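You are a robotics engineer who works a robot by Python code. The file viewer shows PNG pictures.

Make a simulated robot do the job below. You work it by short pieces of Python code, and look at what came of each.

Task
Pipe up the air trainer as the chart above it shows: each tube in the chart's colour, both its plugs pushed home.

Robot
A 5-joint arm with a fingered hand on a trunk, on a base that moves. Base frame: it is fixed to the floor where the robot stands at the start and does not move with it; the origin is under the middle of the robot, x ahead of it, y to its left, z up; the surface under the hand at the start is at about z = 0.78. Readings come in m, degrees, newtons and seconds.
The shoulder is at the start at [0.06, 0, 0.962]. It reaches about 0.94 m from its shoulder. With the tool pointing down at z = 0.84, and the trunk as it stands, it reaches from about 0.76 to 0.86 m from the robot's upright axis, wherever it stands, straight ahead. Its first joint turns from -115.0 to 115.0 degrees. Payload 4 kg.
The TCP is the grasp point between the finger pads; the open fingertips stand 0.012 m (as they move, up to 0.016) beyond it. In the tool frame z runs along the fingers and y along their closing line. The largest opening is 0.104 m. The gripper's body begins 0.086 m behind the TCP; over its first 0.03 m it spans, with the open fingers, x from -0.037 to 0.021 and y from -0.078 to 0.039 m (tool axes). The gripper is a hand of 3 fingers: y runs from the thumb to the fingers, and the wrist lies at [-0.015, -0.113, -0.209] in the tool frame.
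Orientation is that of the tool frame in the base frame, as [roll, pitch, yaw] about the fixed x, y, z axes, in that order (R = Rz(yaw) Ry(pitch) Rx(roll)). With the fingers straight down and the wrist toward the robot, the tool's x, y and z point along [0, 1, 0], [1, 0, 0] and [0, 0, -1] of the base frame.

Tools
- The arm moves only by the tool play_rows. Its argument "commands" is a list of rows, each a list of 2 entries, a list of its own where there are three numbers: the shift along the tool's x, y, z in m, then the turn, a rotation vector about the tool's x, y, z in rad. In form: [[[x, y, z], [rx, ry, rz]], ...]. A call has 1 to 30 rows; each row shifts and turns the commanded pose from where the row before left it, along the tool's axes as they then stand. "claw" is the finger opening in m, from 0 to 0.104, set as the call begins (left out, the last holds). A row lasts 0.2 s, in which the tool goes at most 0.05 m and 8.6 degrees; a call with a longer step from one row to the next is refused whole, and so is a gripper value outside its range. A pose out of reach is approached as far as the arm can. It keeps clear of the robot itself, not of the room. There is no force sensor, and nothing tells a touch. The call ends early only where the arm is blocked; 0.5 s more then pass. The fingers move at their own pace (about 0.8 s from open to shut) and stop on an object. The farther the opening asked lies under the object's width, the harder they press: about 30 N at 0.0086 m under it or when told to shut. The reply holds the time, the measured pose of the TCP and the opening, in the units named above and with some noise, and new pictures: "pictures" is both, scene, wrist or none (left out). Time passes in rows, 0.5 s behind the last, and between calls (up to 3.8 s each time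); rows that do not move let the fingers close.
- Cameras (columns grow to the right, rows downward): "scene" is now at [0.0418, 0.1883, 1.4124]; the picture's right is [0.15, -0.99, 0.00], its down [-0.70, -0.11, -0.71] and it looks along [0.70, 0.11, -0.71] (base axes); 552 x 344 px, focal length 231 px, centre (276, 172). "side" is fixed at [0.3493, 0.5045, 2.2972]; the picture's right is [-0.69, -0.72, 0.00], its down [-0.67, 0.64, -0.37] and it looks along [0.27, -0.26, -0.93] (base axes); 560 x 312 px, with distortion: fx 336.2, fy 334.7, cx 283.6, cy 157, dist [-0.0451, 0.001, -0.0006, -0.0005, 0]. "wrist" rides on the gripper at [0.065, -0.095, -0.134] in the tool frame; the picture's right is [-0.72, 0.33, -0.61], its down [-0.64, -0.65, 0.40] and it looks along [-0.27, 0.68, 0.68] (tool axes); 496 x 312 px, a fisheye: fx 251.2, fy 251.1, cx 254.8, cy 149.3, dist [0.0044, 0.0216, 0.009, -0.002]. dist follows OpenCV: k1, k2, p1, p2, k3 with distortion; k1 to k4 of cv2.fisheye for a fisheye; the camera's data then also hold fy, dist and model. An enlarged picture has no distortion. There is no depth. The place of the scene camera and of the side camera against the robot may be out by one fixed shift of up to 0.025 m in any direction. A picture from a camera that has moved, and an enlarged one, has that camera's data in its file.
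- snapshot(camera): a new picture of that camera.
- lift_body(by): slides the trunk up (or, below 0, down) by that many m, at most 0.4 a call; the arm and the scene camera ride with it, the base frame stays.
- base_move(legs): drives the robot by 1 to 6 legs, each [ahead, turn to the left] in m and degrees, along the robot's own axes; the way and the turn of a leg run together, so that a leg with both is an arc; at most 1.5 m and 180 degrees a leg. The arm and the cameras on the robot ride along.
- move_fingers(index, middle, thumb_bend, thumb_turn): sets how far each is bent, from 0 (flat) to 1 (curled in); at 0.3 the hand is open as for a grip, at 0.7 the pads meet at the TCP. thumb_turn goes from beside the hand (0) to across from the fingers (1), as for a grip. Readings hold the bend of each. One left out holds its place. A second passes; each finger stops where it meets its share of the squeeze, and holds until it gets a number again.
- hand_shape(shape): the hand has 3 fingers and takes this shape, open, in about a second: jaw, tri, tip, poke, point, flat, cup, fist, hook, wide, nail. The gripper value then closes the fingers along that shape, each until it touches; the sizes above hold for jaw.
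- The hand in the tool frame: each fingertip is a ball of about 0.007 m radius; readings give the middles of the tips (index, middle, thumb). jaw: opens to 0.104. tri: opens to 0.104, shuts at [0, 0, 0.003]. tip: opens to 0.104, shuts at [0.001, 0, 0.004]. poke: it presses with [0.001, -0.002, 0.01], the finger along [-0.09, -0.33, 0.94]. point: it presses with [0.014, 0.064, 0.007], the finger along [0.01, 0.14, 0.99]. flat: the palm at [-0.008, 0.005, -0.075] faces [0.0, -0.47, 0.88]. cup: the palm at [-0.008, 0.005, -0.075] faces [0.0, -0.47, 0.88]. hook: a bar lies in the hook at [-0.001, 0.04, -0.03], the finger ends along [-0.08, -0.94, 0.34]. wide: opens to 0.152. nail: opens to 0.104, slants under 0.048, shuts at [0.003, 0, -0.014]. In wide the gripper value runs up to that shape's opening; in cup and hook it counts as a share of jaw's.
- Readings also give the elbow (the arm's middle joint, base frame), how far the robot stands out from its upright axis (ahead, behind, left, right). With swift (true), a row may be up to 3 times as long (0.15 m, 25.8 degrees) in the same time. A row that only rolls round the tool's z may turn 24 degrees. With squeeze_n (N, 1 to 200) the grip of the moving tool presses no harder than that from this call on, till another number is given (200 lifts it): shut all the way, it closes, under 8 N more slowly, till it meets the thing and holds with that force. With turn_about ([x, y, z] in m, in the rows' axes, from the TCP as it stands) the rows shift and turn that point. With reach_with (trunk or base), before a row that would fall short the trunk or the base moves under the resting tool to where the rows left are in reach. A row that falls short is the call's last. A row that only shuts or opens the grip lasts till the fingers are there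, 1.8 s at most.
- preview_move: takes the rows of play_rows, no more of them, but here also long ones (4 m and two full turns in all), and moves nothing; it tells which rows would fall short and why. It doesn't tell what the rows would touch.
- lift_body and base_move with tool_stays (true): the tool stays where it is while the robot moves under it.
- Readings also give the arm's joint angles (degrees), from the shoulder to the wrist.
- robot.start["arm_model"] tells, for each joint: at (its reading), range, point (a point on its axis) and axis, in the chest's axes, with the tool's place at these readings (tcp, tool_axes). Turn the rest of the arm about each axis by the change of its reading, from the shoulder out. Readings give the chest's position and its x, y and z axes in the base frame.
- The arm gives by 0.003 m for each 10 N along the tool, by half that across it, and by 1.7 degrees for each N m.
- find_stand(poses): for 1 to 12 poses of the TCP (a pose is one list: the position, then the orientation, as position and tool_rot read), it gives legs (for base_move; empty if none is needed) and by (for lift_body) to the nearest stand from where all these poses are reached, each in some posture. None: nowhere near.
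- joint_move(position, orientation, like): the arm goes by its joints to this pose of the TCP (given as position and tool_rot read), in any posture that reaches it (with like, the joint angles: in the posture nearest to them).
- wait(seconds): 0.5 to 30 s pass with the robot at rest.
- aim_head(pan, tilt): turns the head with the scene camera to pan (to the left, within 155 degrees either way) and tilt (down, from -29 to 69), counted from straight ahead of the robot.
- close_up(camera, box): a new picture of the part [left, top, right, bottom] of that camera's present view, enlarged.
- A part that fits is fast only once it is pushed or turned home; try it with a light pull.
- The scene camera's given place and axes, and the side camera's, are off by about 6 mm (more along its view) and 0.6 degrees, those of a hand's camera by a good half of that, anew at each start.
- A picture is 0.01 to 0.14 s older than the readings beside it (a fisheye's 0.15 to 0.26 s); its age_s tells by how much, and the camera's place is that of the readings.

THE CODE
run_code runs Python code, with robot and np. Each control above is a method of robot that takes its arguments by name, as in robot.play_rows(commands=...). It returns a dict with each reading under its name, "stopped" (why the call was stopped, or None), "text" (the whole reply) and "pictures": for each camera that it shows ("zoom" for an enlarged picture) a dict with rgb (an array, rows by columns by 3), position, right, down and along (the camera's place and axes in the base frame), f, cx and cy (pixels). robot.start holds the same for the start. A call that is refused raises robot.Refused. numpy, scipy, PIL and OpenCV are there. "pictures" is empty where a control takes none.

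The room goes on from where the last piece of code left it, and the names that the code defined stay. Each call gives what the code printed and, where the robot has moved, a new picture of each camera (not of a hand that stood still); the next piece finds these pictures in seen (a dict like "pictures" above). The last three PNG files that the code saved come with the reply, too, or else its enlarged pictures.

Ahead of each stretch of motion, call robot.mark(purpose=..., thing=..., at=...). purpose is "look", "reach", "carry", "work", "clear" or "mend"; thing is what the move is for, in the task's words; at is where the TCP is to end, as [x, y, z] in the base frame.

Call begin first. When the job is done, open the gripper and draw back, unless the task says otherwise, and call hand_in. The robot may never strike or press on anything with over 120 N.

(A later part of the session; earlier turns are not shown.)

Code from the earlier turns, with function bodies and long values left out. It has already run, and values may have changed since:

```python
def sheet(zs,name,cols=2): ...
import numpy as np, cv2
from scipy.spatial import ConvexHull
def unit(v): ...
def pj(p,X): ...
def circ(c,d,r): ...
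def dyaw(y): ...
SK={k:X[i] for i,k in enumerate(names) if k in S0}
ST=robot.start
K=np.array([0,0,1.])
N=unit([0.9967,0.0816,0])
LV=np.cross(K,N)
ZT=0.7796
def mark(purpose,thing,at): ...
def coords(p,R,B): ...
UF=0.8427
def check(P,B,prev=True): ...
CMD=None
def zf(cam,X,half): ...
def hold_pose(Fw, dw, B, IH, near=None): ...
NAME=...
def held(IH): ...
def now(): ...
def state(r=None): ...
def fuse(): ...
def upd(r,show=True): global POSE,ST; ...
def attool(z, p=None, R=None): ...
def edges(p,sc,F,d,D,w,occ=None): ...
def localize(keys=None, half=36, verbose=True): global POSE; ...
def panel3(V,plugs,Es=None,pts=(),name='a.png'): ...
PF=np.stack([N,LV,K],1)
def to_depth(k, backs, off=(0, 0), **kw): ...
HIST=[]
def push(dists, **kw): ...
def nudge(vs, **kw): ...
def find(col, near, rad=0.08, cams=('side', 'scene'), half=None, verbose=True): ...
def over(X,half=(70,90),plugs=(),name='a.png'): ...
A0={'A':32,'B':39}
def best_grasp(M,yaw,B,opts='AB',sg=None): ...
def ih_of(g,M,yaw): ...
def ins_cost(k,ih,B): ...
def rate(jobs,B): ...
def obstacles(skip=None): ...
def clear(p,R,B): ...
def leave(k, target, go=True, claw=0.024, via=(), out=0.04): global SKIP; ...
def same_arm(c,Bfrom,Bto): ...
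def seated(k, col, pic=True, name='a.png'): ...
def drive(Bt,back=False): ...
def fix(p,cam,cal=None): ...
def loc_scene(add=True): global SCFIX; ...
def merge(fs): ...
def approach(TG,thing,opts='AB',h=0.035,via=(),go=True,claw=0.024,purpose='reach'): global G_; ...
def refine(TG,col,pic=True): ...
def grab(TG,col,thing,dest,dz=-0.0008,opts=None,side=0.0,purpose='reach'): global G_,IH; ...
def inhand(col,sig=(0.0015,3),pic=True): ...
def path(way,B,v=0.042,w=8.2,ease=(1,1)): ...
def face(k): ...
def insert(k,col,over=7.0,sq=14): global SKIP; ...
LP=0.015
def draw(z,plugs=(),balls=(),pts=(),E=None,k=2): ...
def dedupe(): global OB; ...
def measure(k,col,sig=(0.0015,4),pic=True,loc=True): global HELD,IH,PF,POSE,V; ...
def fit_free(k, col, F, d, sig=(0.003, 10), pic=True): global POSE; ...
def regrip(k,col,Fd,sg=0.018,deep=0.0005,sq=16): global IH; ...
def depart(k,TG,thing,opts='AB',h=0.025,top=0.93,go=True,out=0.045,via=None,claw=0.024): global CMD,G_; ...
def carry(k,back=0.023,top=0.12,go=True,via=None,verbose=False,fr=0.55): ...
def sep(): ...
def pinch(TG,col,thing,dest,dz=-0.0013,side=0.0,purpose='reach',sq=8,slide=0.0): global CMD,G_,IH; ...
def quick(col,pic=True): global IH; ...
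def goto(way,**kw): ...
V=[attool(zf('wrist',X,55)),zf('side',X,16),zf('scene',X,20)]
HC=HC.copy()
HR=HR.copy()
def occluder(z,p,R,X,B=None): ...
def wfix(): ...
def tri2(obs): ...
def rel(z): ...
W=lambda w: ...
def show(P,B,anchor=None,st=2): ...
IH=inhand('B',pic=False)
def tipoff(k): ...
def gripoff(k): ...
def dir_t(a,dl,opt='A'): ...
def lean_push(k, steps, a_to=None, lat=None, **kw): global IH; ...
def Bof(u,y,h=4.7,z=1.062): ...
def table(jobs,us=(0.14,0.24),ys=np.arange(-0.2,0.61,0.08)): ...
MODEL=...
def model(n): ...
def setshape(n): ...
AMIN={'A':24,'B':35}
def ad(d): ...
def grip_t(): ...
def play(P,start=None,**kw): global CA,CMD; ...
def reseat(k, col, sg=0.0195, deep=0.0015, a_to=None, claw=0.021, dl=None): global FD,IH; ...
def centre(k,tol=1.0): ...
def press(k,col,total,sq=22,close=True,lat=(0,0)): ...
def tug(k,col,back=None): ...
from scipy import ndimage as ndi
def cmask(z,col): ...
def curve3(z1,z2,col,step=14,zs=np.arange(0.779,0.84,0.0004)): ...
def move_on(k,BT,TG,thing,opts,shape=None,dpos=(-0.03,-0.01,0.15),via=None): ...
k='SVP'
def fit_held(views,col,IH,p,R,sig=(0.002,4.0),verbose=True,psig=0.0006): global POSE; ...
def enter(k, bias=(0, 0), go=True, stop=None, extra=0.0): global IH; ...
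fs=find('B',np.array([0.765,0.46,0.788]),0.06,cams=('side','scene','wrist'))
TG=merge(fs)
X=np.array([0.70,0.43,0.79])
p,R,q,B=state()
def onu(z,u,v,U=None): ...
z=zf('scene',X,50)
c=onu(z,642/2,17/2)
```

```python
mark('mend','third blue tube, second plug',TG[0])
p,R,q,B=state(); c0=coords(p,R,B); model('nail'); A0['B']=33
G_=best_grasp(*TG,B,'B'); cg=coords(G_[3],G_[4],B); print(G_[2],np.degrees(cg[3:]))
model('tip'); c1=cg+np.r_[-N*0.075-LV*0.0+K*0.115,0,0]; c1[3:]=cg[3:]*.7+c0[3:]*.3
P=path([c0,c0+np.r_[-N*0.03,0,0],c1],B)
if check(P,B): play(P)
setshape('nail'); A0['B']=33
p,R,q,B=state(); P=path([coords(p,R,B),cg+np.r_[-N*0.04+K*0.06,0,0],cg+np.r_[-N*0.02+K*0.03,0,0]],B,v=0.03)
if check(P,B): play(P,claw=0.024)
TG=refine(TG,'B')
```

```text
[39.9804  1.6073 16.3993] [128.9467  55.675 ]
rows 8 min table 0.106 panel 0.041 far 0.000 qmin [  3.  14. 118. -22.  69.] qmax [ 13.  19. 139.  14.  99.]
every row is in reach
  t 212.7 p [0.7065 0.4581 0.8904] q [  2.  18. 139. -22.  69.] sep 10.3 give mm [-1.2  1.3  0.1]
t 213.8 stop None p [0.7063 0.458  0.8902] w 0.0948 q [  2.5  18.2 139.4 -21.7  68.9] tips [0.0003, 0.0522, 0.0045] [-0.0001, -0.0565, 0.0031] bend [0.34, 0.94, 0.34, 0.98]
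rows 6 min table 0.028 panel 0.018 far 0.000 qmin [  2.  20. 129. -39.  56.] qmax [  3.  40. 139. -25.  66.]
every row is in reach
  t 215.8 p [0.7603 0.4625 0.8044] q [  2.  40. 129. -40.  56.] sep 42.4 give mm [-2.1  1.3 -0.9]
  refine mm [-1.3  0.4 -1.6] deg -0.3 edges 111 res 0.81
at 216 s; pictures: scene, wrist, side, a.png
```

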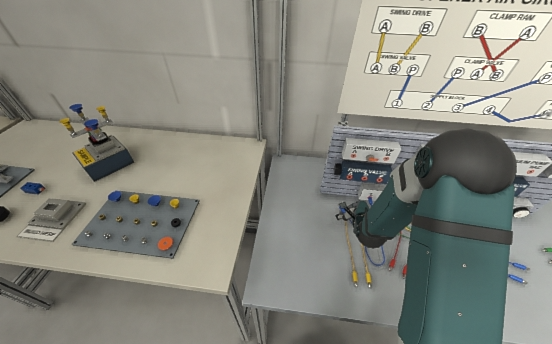

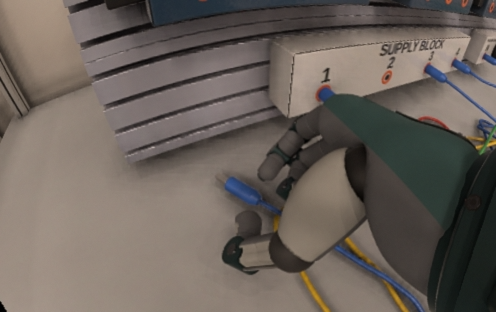

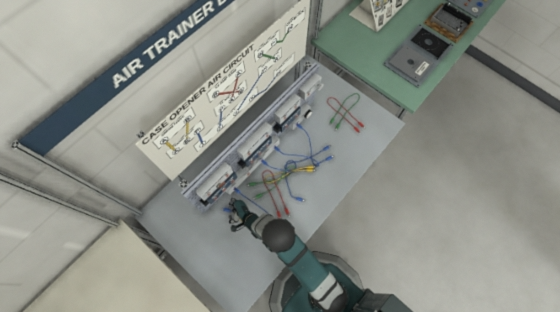

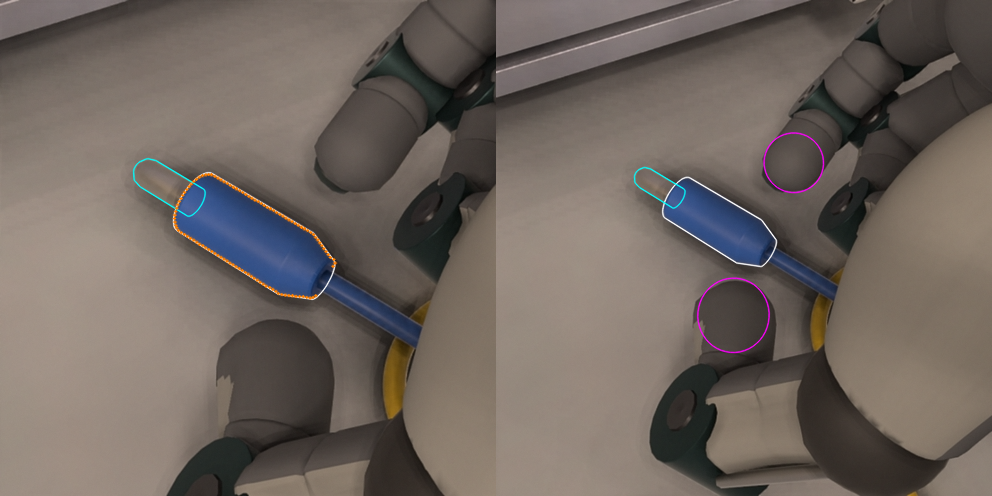

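```python
def down(TG,thing,dz=0.0,side=0.0,pre=((0,0,12),),purpose='reach',sg=None):
    global G_
    p,R,q,B=state(); M,y=TG; d=dyaw(y); s=np.cross(K,d); G_=best_grasp(M+K*dz+s*side,y,B,G_[1],sg); cg=coords(G_[3],G_[4],B)
    way=[cg+np.r_[(d*a+s*b+K*c)*1e-3,0,0] for a,b,c in pre]
    P=path([coords(p,R,B)]+way+[cg],B,v=0.016)
    if not check(P,B): return False
    mark(purpose,thing,G_[3]); play(P); return True
def shut(TG,col,sq=8,rows=2):
    global IH
    upd(robot.play_rows(commands=[[[0,0,0],[0,0,0]]]*rows,claw=0.0,squeeze_n=sq,pictures='none'),show=False); M,y=TG; d=dyaw(y)
    p,R,q,B=state(); tp=np.array(ST['fingertips']); ih=(R.T@(M+d*.015-p),R.T@d); mid=(tp[0]+tp[2])/2
    c=ih[0]+ih[1]*((mid-ih[0])@ih[1]); IH=(ih[0]+np.array([0,mid[1]-c[1],0]),ih[1]); wfix(); print('  sep %.1f'%sep(),tp[[0,2]].tolist())
    IH=inhand(col,sig=(0.002,7))
def lift(col,dest,sq=None,hs=(0.002,0.0035,0.006,0.011,0.02)):
    global IH
    mark('carry','plug to socket '+NAME[dest],SK[dest]-N*.018); st=CMD; kw={} if sq is None else dict(claw=0.0,squeeze_n=sq)
    play([(st[0]+K*h,st[1]) for h in hs],start=st,**kw); wfix()
    if sep()<17: print('LOST'); return False
    IH=inhand(col); sheet(HIST[-2:],'b.png'); return True
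if down(TG,'third blue tube, second plug',side=-0.004,pre=((-14,4,12),(-3,3,4)),purpose='mend',sg=0.019): shut(TG,'B',sq=12)
```

```text
rows 5 min table -0.003 panel -0.000 far 0.000 qmin [  2.  41. 123. -41.  56.] qmax [  3.  46. 129. -40.  56.]
every row is in reach
  t 217.2 p [0.7838 0.4598 0.7761] q [  2.  46. 123. -40.  56.] sep 38.6 give mm [1.2 0.2 2.4]
  sep 23.5 [[0.0028, 0.0103, -0.0138], [0.001, -0.0131, -0.0149]]
  fit: moved mm [ 0.1 -0.  -0.2] turned 11.3 pose [ 0.2 -0.4  0.2] edges [('wrist', 85, 4, 0.37), ('side', 79, 5, 0.74), ('scene', 11, 13, 3.26)] tip sd [0.3 0.3 1. ]
  a 43.6 delta 5.9 sg 20.7 off [-1.   0.2  1. ]
at 219 s; pictures: scene, wrist, side, a.png
```

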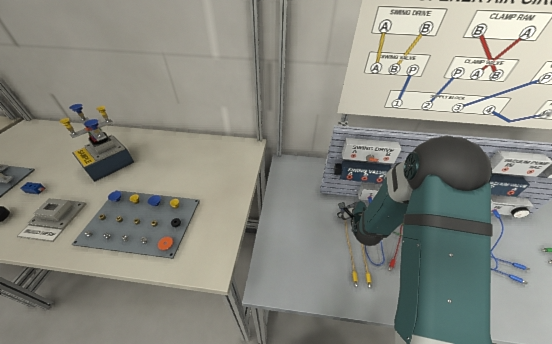

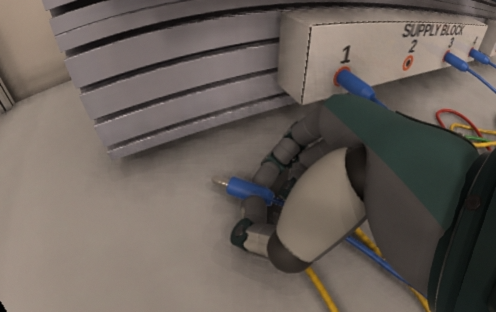

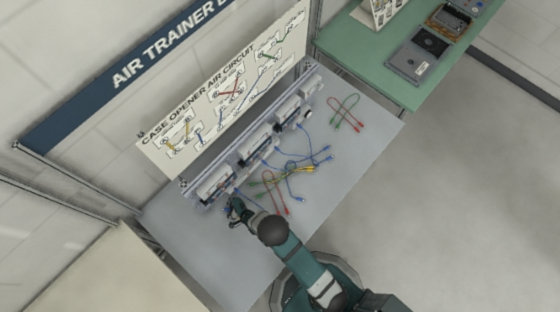

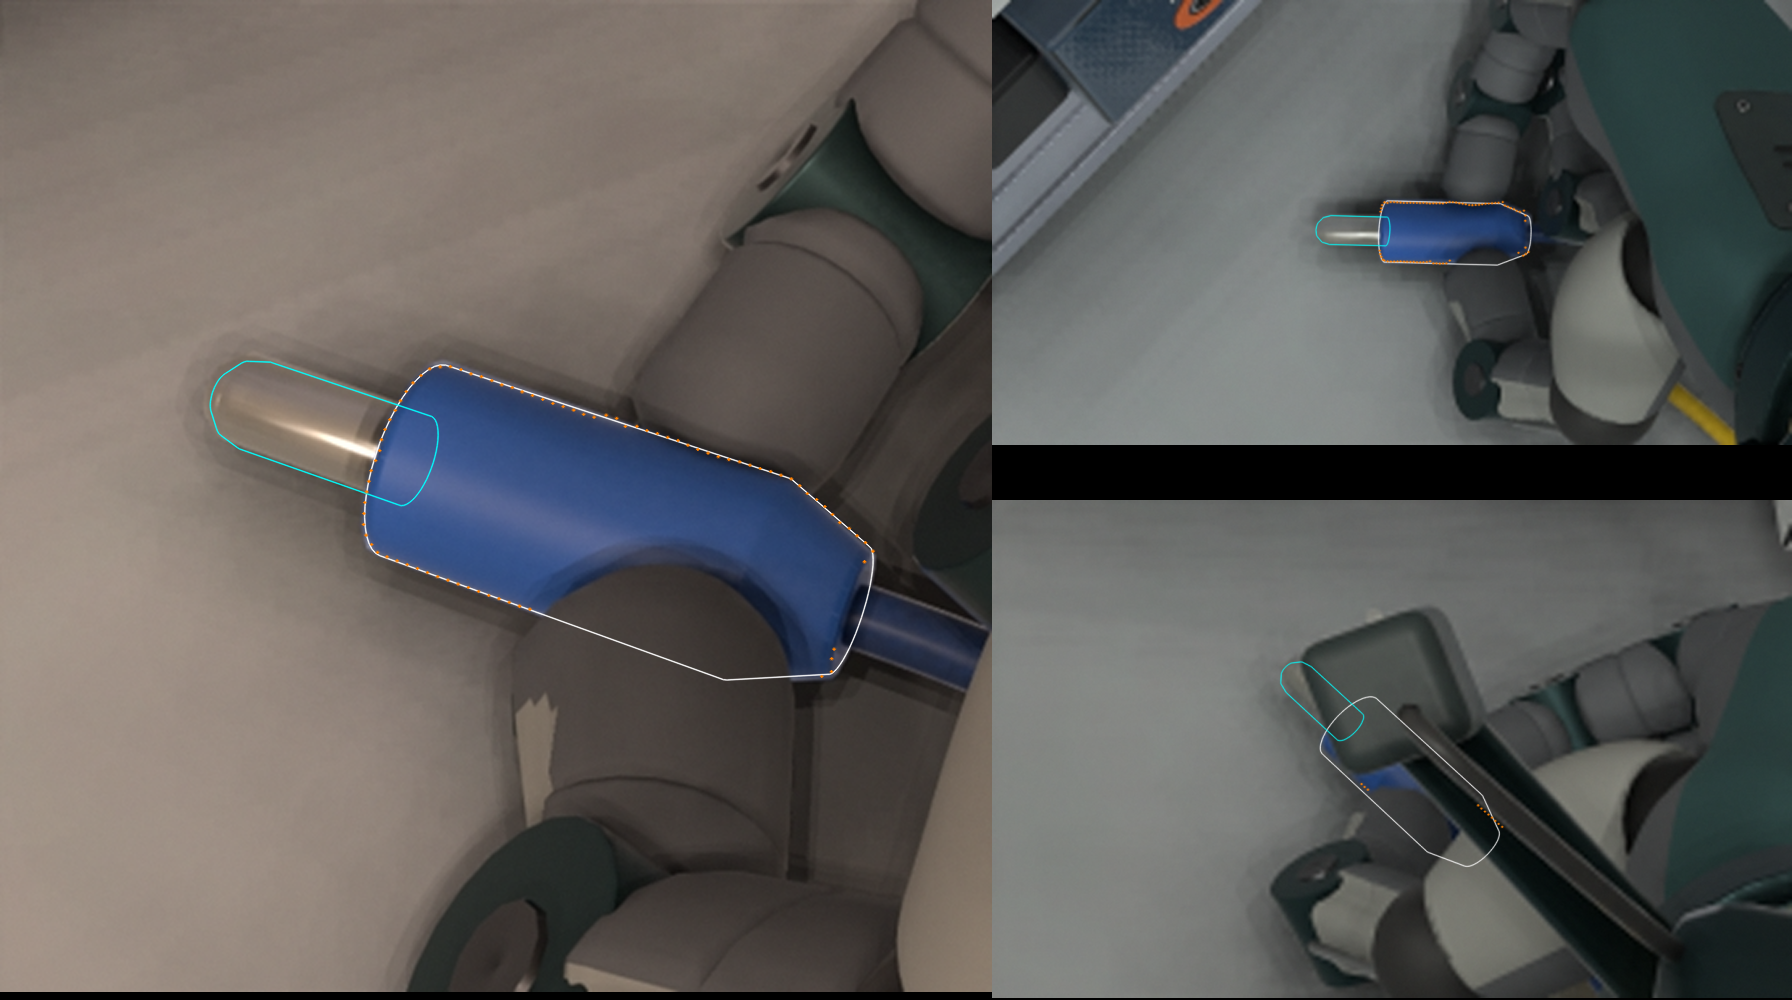

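```python
mark('carry','plug to socket '+NAME[k],SK[k]-N*.018); st=CMD
play([(st[0]+K*h-N*b,st[1]) for h,b in((0.002,0),(0.004,0.001),(0.007,0.004),(0.012,0.010),(0.022,0.02))],start=st,claw=0.0,squeeze_n=16); wfix(); IH=inhand('B',pic=False); sheet(HIST[-2:],'b.png')
p,R,q,B=state(); c0=coords(*CMD,B)
def pre_pose(k,back,B,drop=0):
    a,dl,opt=ad(IH[1]); n=dir_t(max(a-drop,AMIN[opt]),dl,opt); g,sg=grip_t(); return coords(*hold_pose(SK[k]-N*(back+sg),N,B,(g,n)),B)
c3=pre_pose(k,0.026,B,4); c2=pre_pose(k,0.055,B,4)+[0,0,0.003,0,0]; m=(c0+c2)/2+np.r_[-N*0.025,0,0]; m[2]=0.885
P=path([c0,c0+np.r_[-N*0.02+K*0.03,0,0],m,c2,c3],B); check(P,B); show(P,B)
```

```text
t 220.4 p [0.7635 0.4574 0.7969] q [  3.  41. 128. -40.  56.] sep 23.3 give mm [ 0.8 -0.5  1.2]
  fit: moved mm [-0.4  0.6  1.2] turned 1.8 pose [ 0.4 -0.6 -1.9] edges [('wrist', 84, 5, 0.33), ('side', 60, 24, 0.78), ('scene', 15, 9, 0.95)] tip sd [0.3 0.3 0.7]
  a 43.6 delta 4.1 sg 21.2 off [-2.3  0.7  2.4]
rows 10 min table 0.033 panel 0.021 far 0.000 qmin [  3.  16. 122. -40.  56.] qmax [ 12.  38. 136.   3.  98.]
every row is in reach
[0.752 0.457 0.81 ] [  3.  38. 131. -40.  56.] [0.033 0.021] head 46 pitch -4 
[0.734 0.437 0.859] [  5.  27. 136. -31.  63.] [0.077 0.036] head 38 pitch -2 
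[0.731 0.411 0.884] [  8.  22. 135. -20.  76.] [0.095 0.046] head 27 pitch -1 
[0.735 0.384 0.913] [ 11.  17. 132.  -7.  88.] [0.118 0.071] head 15 pitch -2 
[0.764 0.368 0.928] [ 12.  18. 125.   2.  97.] [0.13  0.054] head 7 pitch -3 
[0.778 0.369 0.926] [ 11.  20. 122.   3.  98.] [0.128 0.04 ] head 7 pitch -3
at 220 s; pictures: scene, wrist, side, b.png
```

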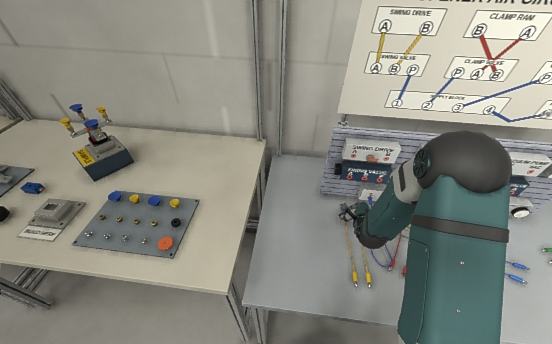

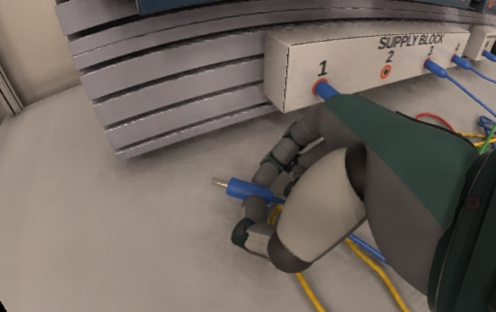

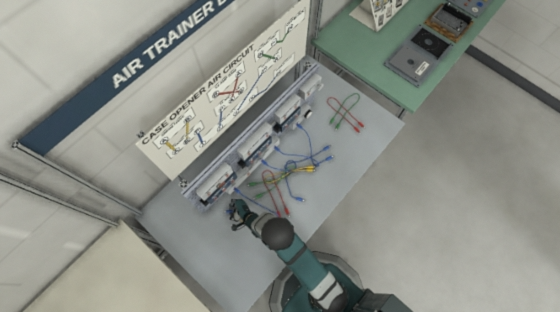

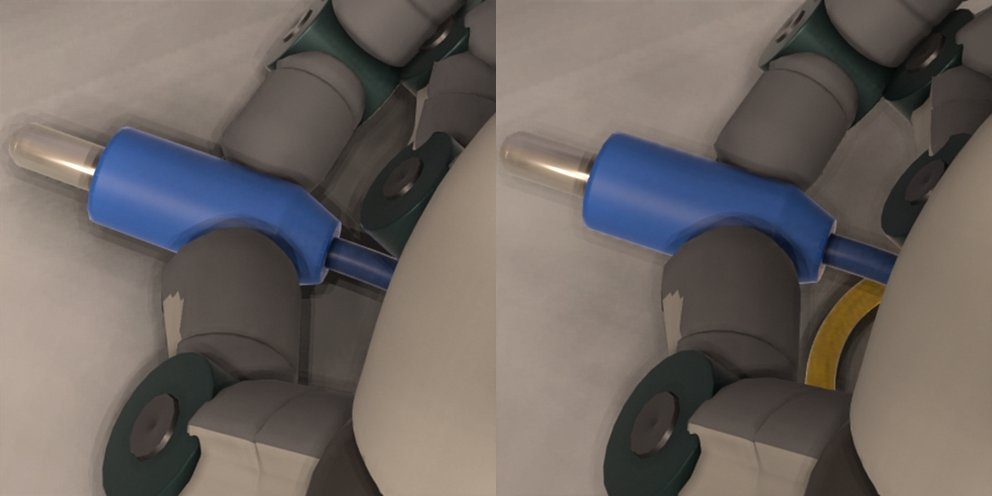

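```python
play(P,start=CMD); wfix(); measure(k,'B',sig=(0.002,6)); sheet(HIST[-2:],'b.png')
```

```text
t 222.9 p [0.7781 0.3698 0.9274] q [ 11.  20. 122.   4.  98.] sep 23.3 give mm [0.3 0.4 1.1]
  localize [('SDB', 0.7), ('SVA', 0.7), ('SVB', 0.7), ('SVP', 0.7), ('CVP', 0.7), ('S2', 0.7)] shift mm [ 0.4 -1.1  2. ] deg [-0.03 -0.13  0.04] res [ 0.4 -0.1  0.1  0.  -0.1  0.  -0.6  0.7 -0.  -0.9  0.1  0. ]
  fit: moved mm [ 0.5 -0.6 -0.3] turned 1.6 pose [-0.1 -0.2  0. ] edges [('wrist', 82, 5, 0.76), ('side', 72, 6, 0.44), ('scene', 24, 0, 0.48)] tip sd [0.2 0.2 1.2]
  a 42.1 delta 4.6 sg 20.6 off [-2.   0.2  2.2]
  tip off [-10.4   0.    2.2] face off [-25.3  -0.2   2.9] dir deg [ 1.  -2.4]
at 223 s; pictures: scene, wrist, side, a.png, b.png
```

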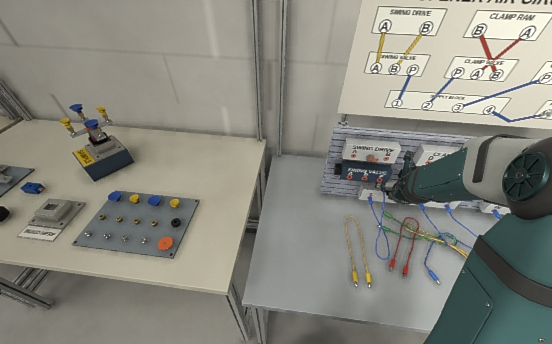

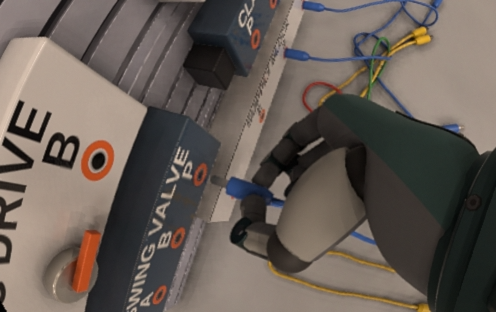

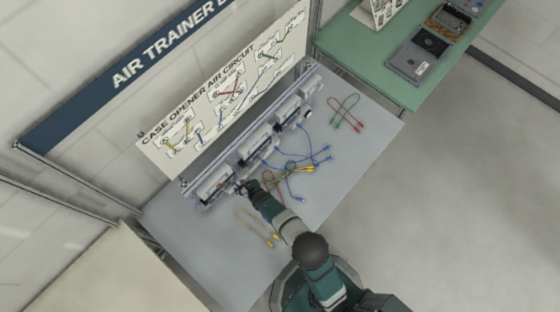

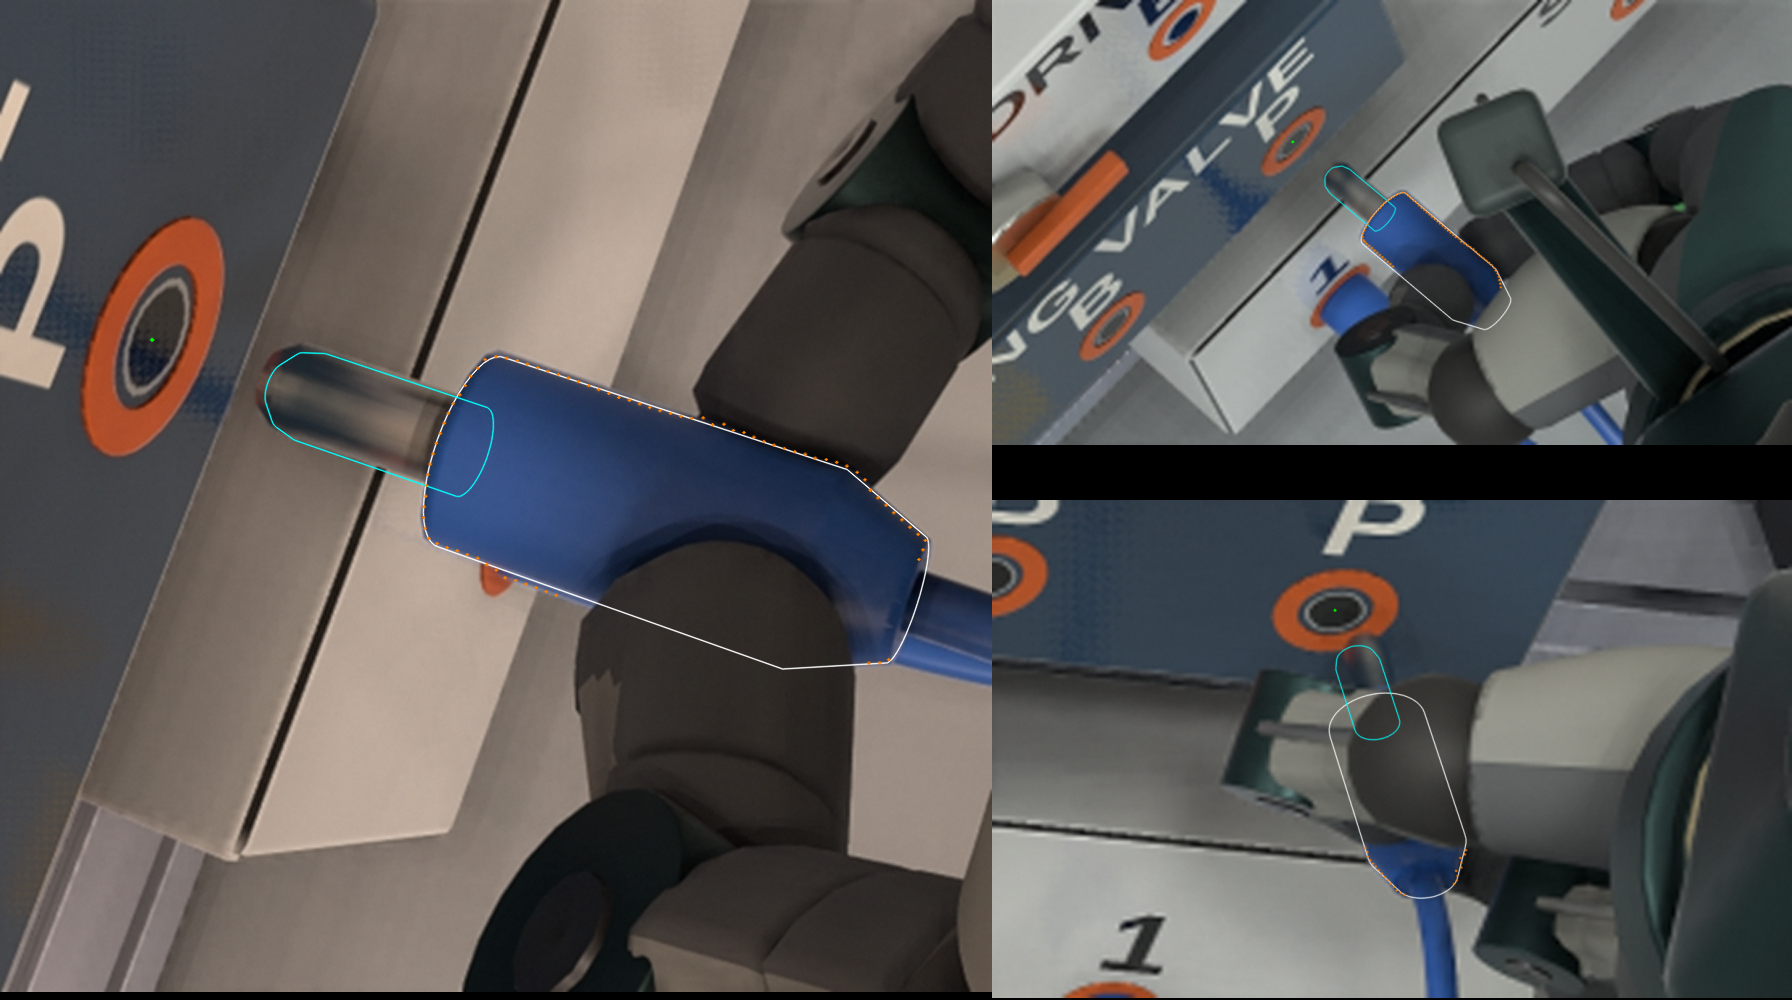

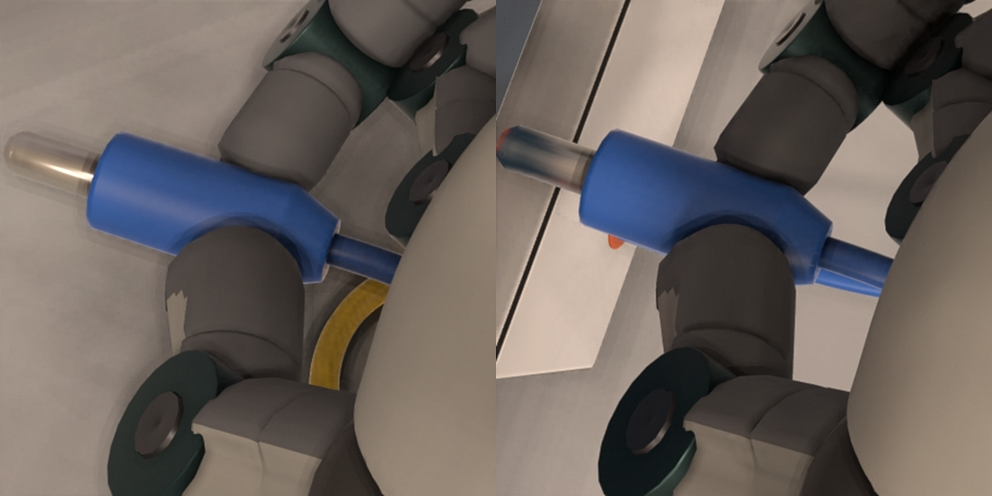

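```python
def pin_outline(z,F,d,n=40):
    pts=np.vstack([circ(F+d*0.002,d,.003),circ(F+d*0.012,d,.003)]+[circ(F+d*(0.012+0.003*np.sin(t)),d,max(1e-4,.003*np.cos(t))) for t in np.radians([20,40,60,80])])
    h=pj(z,pts); h=h[ConvexHull(h).vertices]; h=np.vstack([h,h[:1]]); L=np.r_[0,np.cumsum(np.linalg.norm(np.diff(h,axis=0),axis=1))]; s=np.linspace(0,L[-1],n*2,endpoint=False)
    at=lambda s:np.c_[np.interp(s%L[-1],L,h[:,0]),np.interp(s%L[-1],L,h[:,1])]
    q=at(s); t=at(s+1.5)-at(s-1.5); t/=np.linalg.norm(t,axis=1)[:,None]; a,b=pj(z,np.array([F,F+d*0.015])); e=(b-a)/np.linalg.norm(b-a)
    nn=np.c_[t[:,1],-t[:,0]]; nn*=np.sign(((q-q.mean(0))*nn).sum(1))[:,None]; keep=(nn@e>-0.3)&((q-a)@e>0.25*np.linalg.norm(b-a))
    return q[keep],nn[keep]
def pin_score(z,F,d):
    if 'gx' not in z:
        im=cv2.cvtColor(z['rgb'],cv2.COLOR_RGB2LAB).astype(np.float32); im=cv2.GaussianBlur(im,(0,0),0.8); z['gx']=cv2.Sobel(im,cv2.CV_32F,1,0)/8; z['gy']=cv2.Sobel(im,cv2.CV_32F,0,1)/8
    q,n=pin_outline(z,F,d); co=[q[:,1]-.5,q[:,0]-.5]
    gx=np.stack([ndi.map_coordinates(z['gx'][...,c],co,order=1) for c in range(3)],1); gy=np.stack([ndi.map_coordinates(z['gy'][...,c],co,order=1) for c in range(3)],1)
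    gn=np.linalg.norm(gx*n[:,:1]+gy*n[:,1:],axis=1); gt=np.linalg.norm(-gx*n[:,1:]+gy*n[:,:1],axis=1)
    return np.mean(np.tanh(np.maximum(0,gn-gt)/3.0))
def pinfit(k,apply=True,force=None):
    # swing the plug about its tail so that the pin's outline fits the pictures
    global IH
    p,R,q,B=state(); F,d=held(IH); tail=F-d*0.027; tip=F+d*0.015; ray=unit(tip-V[0]['position']); e1=unit(ray-d*(ray@d)); e2=np.cross(d,e1); ray=ray/(ray@e1)
    def mk(s,t):
        dd=unit(tip+ray*s*1e-3+e2*t*1e-3-tail); return tail+dd*0.027,dd
    S=np.arange(-5,5.1,0.4); T_=np.arange(-1.2,1.3,0.3)
    sc=np.array([[[pin_score(z,*mk(s,t)) for z in V] for t in T_] for s in S]); tot=sc@[1,0.6,1]-0.004*S[:,None]**2-0.03*T_[None]**2
    i,j=np.unravel_index(tot.argmax(),tot.shape); print('  pin: along ray %.1f across %.1f'%(S[i],T_[j]),'scores',sc[i,j].round(2),'scene profile',(sc[::2,j,2]*100).round().astype(int).tolist())
    F2,d2=mk(S[i],T_[j]) if force is None else mk(*force)
    if apply: IH=(R.T@(F2-p),R.T@d2); print('  tip off',tipoff(k).round(1),'dir',np.degrees(d2@PF)[1:].round(1),'a,delta',np.round(ad(IH[1])[:2],1))
    ims=[]
    for z in V:
        c=pj(z,F2+d2*0.010)[0]; h=int(0.016*z['f']/((F2-z['position'])@z['along'])); M_=np.array([[200/h,0,200-c[0]*200/h],[0,200/h,200-c[1]*200/h]]); M_[:,2]+=0.5*200/h-0.5
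        raw=cv2.warpAffine(z['rgb'],M_,(400,400),flags=cv2.INTER_CUBIC); im=raw.copy()
        for u in pin_outline(z,F2,d2)[0][::2]: cv2.circle(im,tuple(np.round((u-c)*200/h+199.5).astype(int).tolist()),1,(0,255,255),-1)
        cv2.circle(im,tuple(np.round((pj(z,SK[k])[0]-c)*200/h+199.5).astype(int).tolist()),2,(0,255,0),-1); ims.append({'rgb':im})
    sheet(ims,'a.png',3)
pinfit(k)
```

```text
pin: along ray -2.6 across -0.3 scores [0.64 0.84 0.5 ] scene profile [24, 21, 38, 50, 33, 32, 30, 22, 17, 11, 13, 16, 15]
  tip off [-10.3  -0.3   4.9] dir [0.6 1.2] a,delta [38.9  3. ]
at 223 s; pictures: a.png
```

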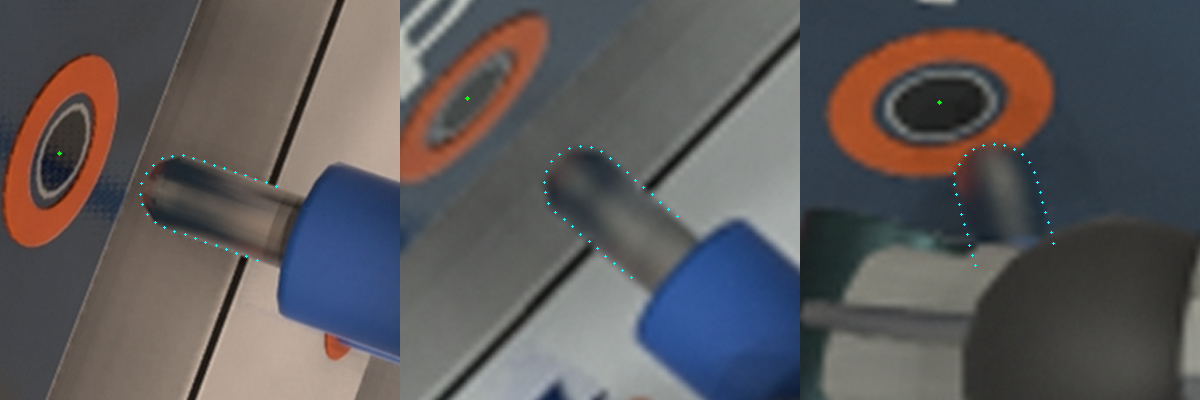

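```python
enter(k,stop=-0.002); wfix(); measure(k,'B',sig=(0.001,2),pic=False); pinfit(k)
```

```text
rows 2 min table 0.127 panel 0.032 far 0.000 qmin [ 11.  21. 120.   6.  98.] qmax [ 11.  21. 120.   6.  99.]
every row is in reach
  t 224.1 p [0.7862 0.3694 0.9232] q [ 11.  22. 120.   6.  99.] sep 23.3 give mm [ 0.1 -0.4 -1.9]
  localize [('SDB', 0.7), ('SVA', 0.7), ('SVB', 0.7), ('SVP', 0.7), ('CVP', 0.7), ('S2', 0.7)] shift mm [-0.5 -0.2  1. ] deg [ 0.01  0.04 -0.02] res [-0.1 -0.2 -0.2 -0.5  0.3  0.1  0.3  1.4 -0.  -0.7 -0.2  0.4]
  fit: moved mm [-0.2  0.1  0.2] turned 1.1 pose [ 0.6 -0.1  0.3] edges [('wrist', 84, 4, 0.84), ('side', 69, 3, 0.69), ('scene', 25, 1, 0.42)] tip sd [0.2 0.2 1. ]
  a 40.0 delta 3.2 sg 20.6 off [-1.9  0.1  2.3]
  tip off [-2.4 -0.4 -1.6] face off [-17.4  -0.5  -1.3] dir deg [ 0.5 -1. ]
  pin: along ray -0.6 across -0.3 scores [0.68 0.89 0.28] scene profile [12, 5, 4, 8, 22, 33, 21, 11, 15, 17, 15, 11, 8]
  tip off [-2.4 -0.7 -1. ] dir [ 0.  -0.2] a,delta [39.1  3.1]
at 224 s; pictures: scene, wrist, side, a.png
```

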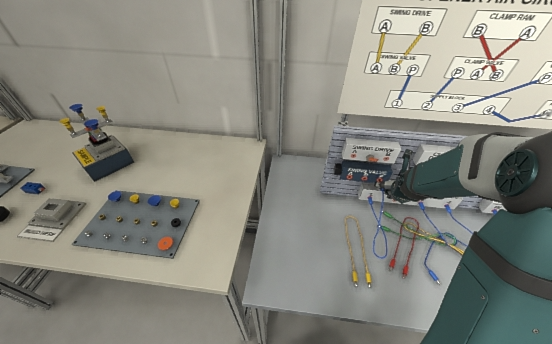

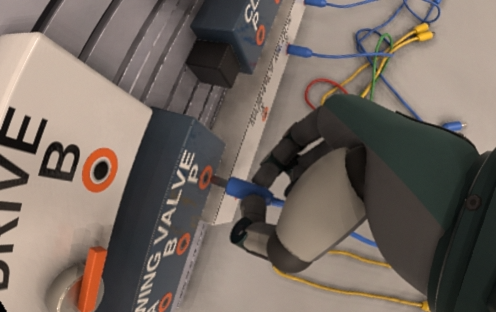

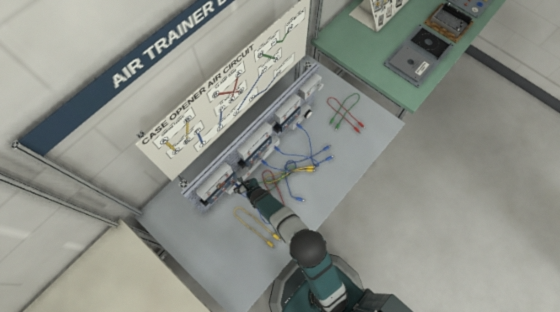

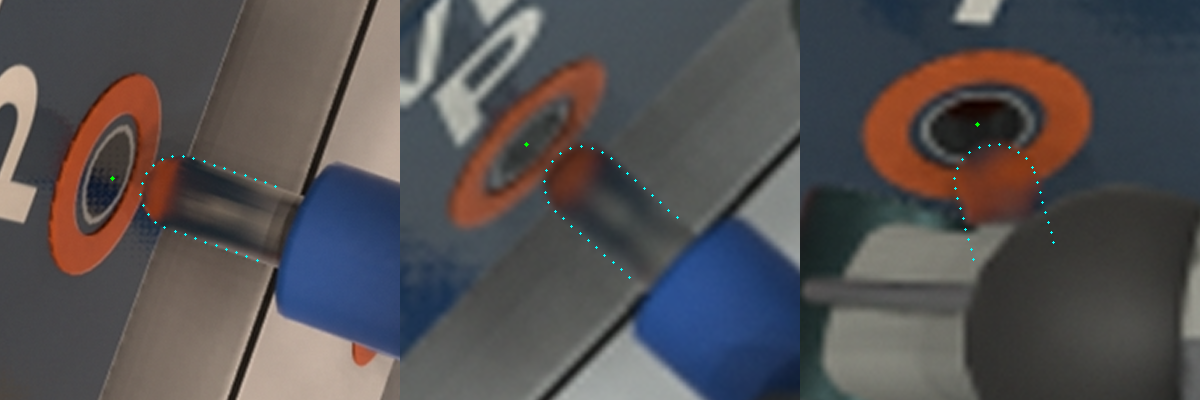

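```python
enter(k); wfix(); measure(k,'B',sig=(0.0015,3)); print(gripoff(k))
```

```text
rows 3 min table 0.127 panel 0.024 far 0.000 qmin [ 11.  22. 118.   6.  99.] qmax [ 11.  22. 119.   6.  99.]
every row is in reach
  t 225.2 p [0.7936 0.3707 0.9233] q [ 11.  23. 118.   6.  99.] sep 23.3 give mm [-0.2  0.2 -2.1]
  localize [('SDB', 0.7), ('SVA', 2.0), ('SVB', 0.7), ('SVP', 0.7), ('CVP', 0.7), ('S2', 0.7)] shift mm [ 0.6 -1.1  1.7] deg [-0.01 -0.01 -0.02] res [-0.1 -0.1  0.2 -0.9 -0.3 -0.4  0.5  1.1  0.1 -0.9 -0.5  0.5]
  fit: moved mm [-0.5  0.1 -0.2] turned 4.0 pose [-0.  -0.2  0.1] edges [('wrist', 80, 4, 0.81), ('side', 68, 3, 0.58), ('scene', 29, 1, 0.57)] tip sd [0.2 0.2 1.1]
  a 43.0 delta 3.7 sg 20.2 off [-2.   0.2  2.1]
  tip off [ 4.9 -0.  -2.6] face off [-10.1  -0.5  -1.6] dir deg [ 1.8 -3.7]
[-30.2777  -1.1134  -0.314 ]
at 225 s; pictures: scene, wrist, side, a.png
```

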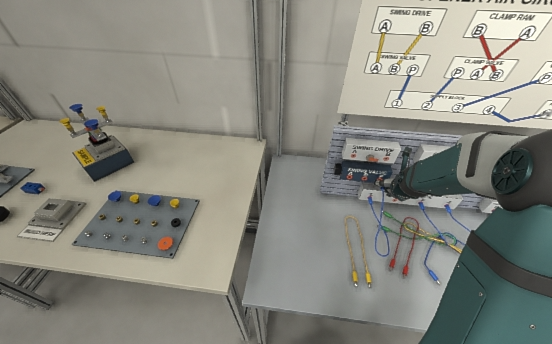

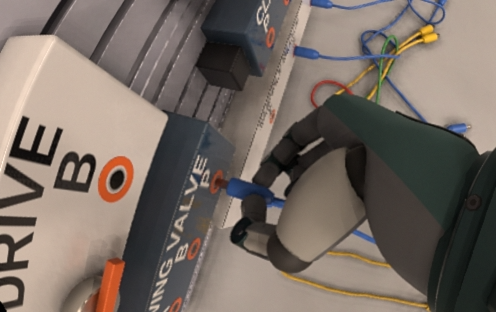

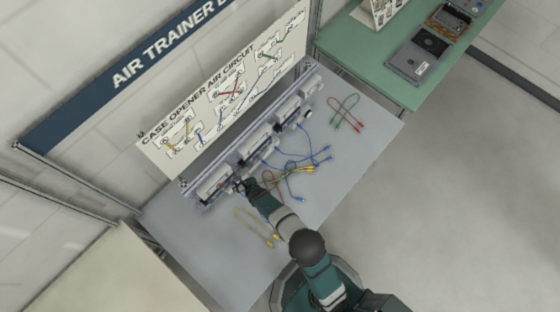

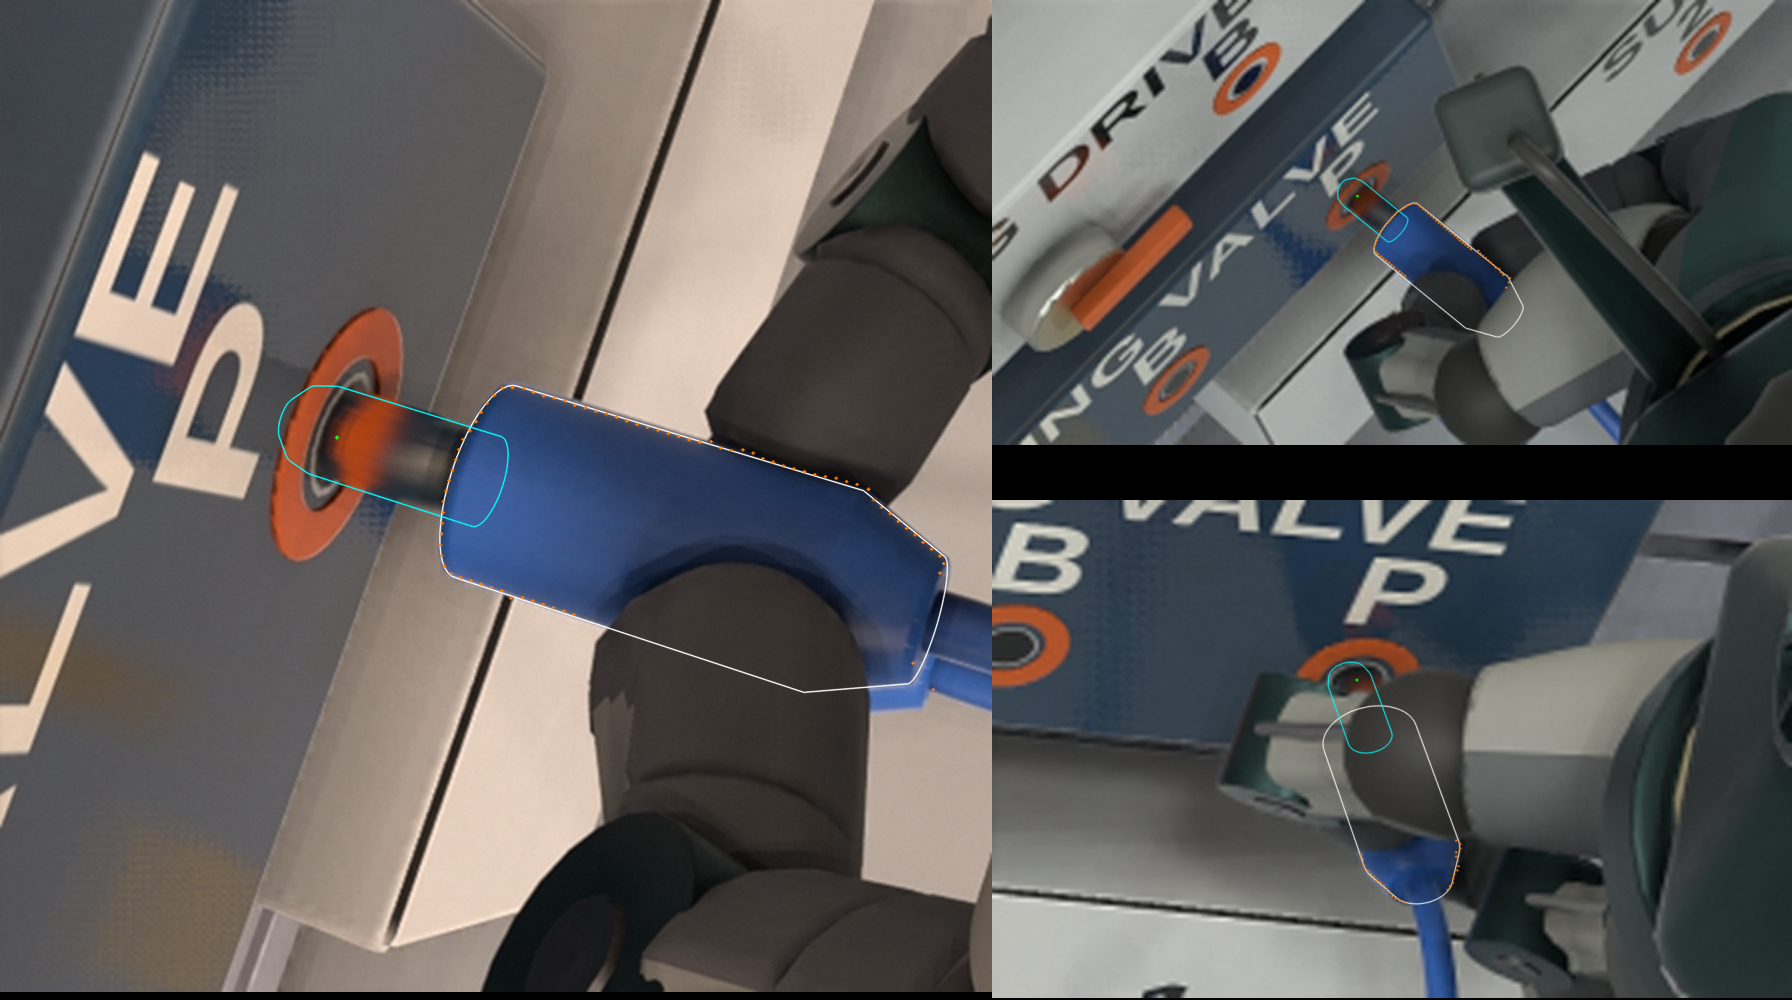

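```python
def onaxis(k):
    global IH
    p,R,q,B=state(); g,sg=grip_t(); G=p+R@g; t=SK[k]+N*tipoff(k)[0]*1e-3; d=R.T@unit(t-G); IH=(g+d*sg,d)
onaxis(k); nudge([[1.5,0.7,0],[3,0.2,0],[3,0,0]]); wfix(); measure(k,'B',sig=(0.002,1.5),pic=False); print(gripoff(k)); sheet(HIST[-2:],'b.png')
```

```text
t 226.3 p [0.7992 0.3717 0.9243] q [ 11.  23. 117.   7.  99.] sep 22.0 give mm [-2.  -0.1 -1.2]
  localize [('SDB', 0.7), ('SVB', 0.7), ('SVP', 0.7), ('CVP', 0.7), ('S2', 0.7)] shift mm [-0.1 -1.1  1.3] deg [ 0.02  0.02 -0.04] res [ 0.1 -0.  -0.4 -0.6  0.2  0.7 -0.2 -1.3  0.2  0.9]
  fit: moved mm [-0.2  0.4 -0.2] turned 1.3 pose [ 0.1 -0.3  0.2] edges [('wrist', 78, 3, 0.99), ('side', 66, 2, 0.88), ('scene', 31, 0, 0.61)] tip sd [0.2 0.2 0.9]
  a 40.7 delta 1.8 sg 19.9 off [-2.1 -0.   2.5]
  tip off [ 9.8  0.2 -0.5] face off [-5.2 -0.3 -0.3] dir deg [ 1.9 -0.9]
[-25.144   -0.983    0.0452]
at 226 s; pictures: scene, wrist, side, b.png
```

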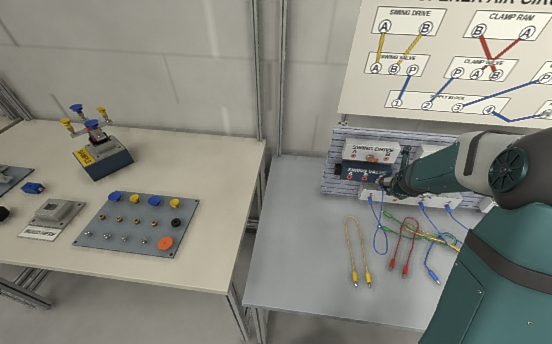

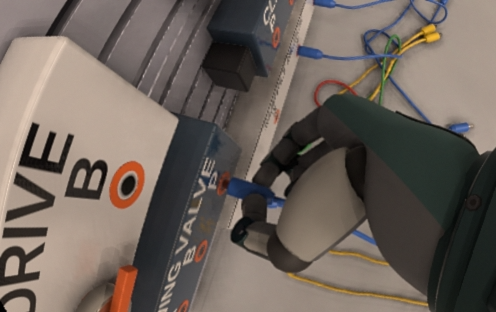

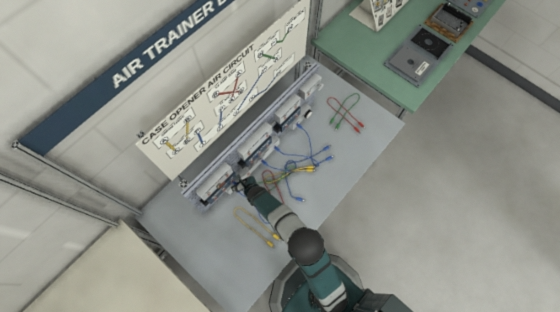

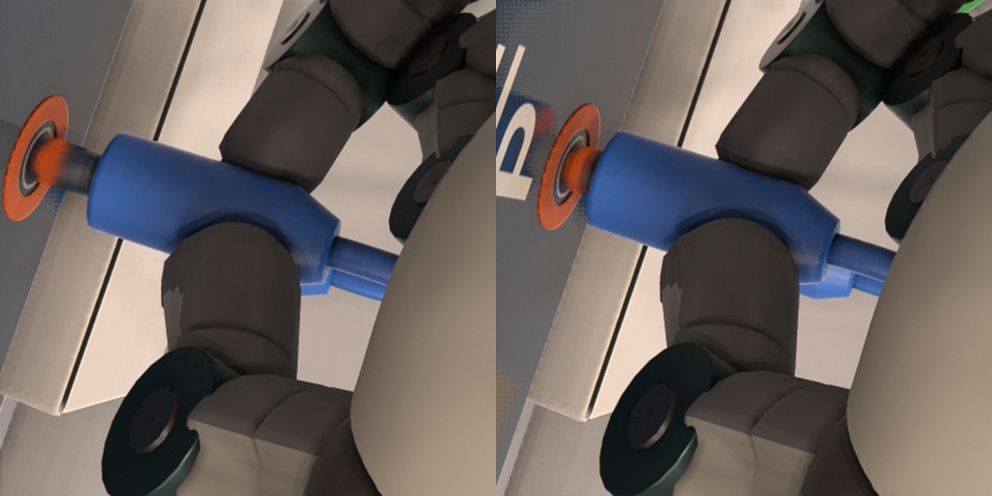

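```python
nudge([[0.5,0.3,0],[3,0.3,0],[3,0,0],[3,0,0],[2,0,0]],claw=0.0,squeeze_n=28); wfix(); measure(k,'B',sig=(0.002,1.5),pic=False); print(gripoff(k)); sheet(HIST[-2:],'b.png')
```

```text
t 227.8 p [0.806  0.3725 0.9238] q [ 10.  24. 115.   8. 100.] sep 22.6 give mm [-6.7 -0.5 -1.8]
  localize [('SDB', 0.7), ('SVP', 2.0), ('CVP', 0.7), ('S2', 0.7)] shift mm [ 0.2 -1.1  1.9] deg [ 0.03 -0.05  0.09] res [ 0.  -0.1  0.4  0.6 -0.1 -0.5 -0.3  0.3]
  fit: moved mm [-1.9  0.  -1.1] turned 1.0 pose [ 0.1 -0.1  0. ] edges [('wrist', 65, 4, 0.83), ('side', 63, 3, 0.56), ('scene', 30, 1, 0.83)] tip sd [0.2 0.2 0.9]
  a 40.5 delta 2.7 sg 18.7 off [-1.9  0.3  2.2]
  tip off [14.8 -0.  -1.1] face off [-0.2 -0.3 -0.8] dir deg [ 1.  -1.3]
[-18.8912  -0.6025  -0.3214]
at 228 s; pictures: scene, wrist, side, b.png
```

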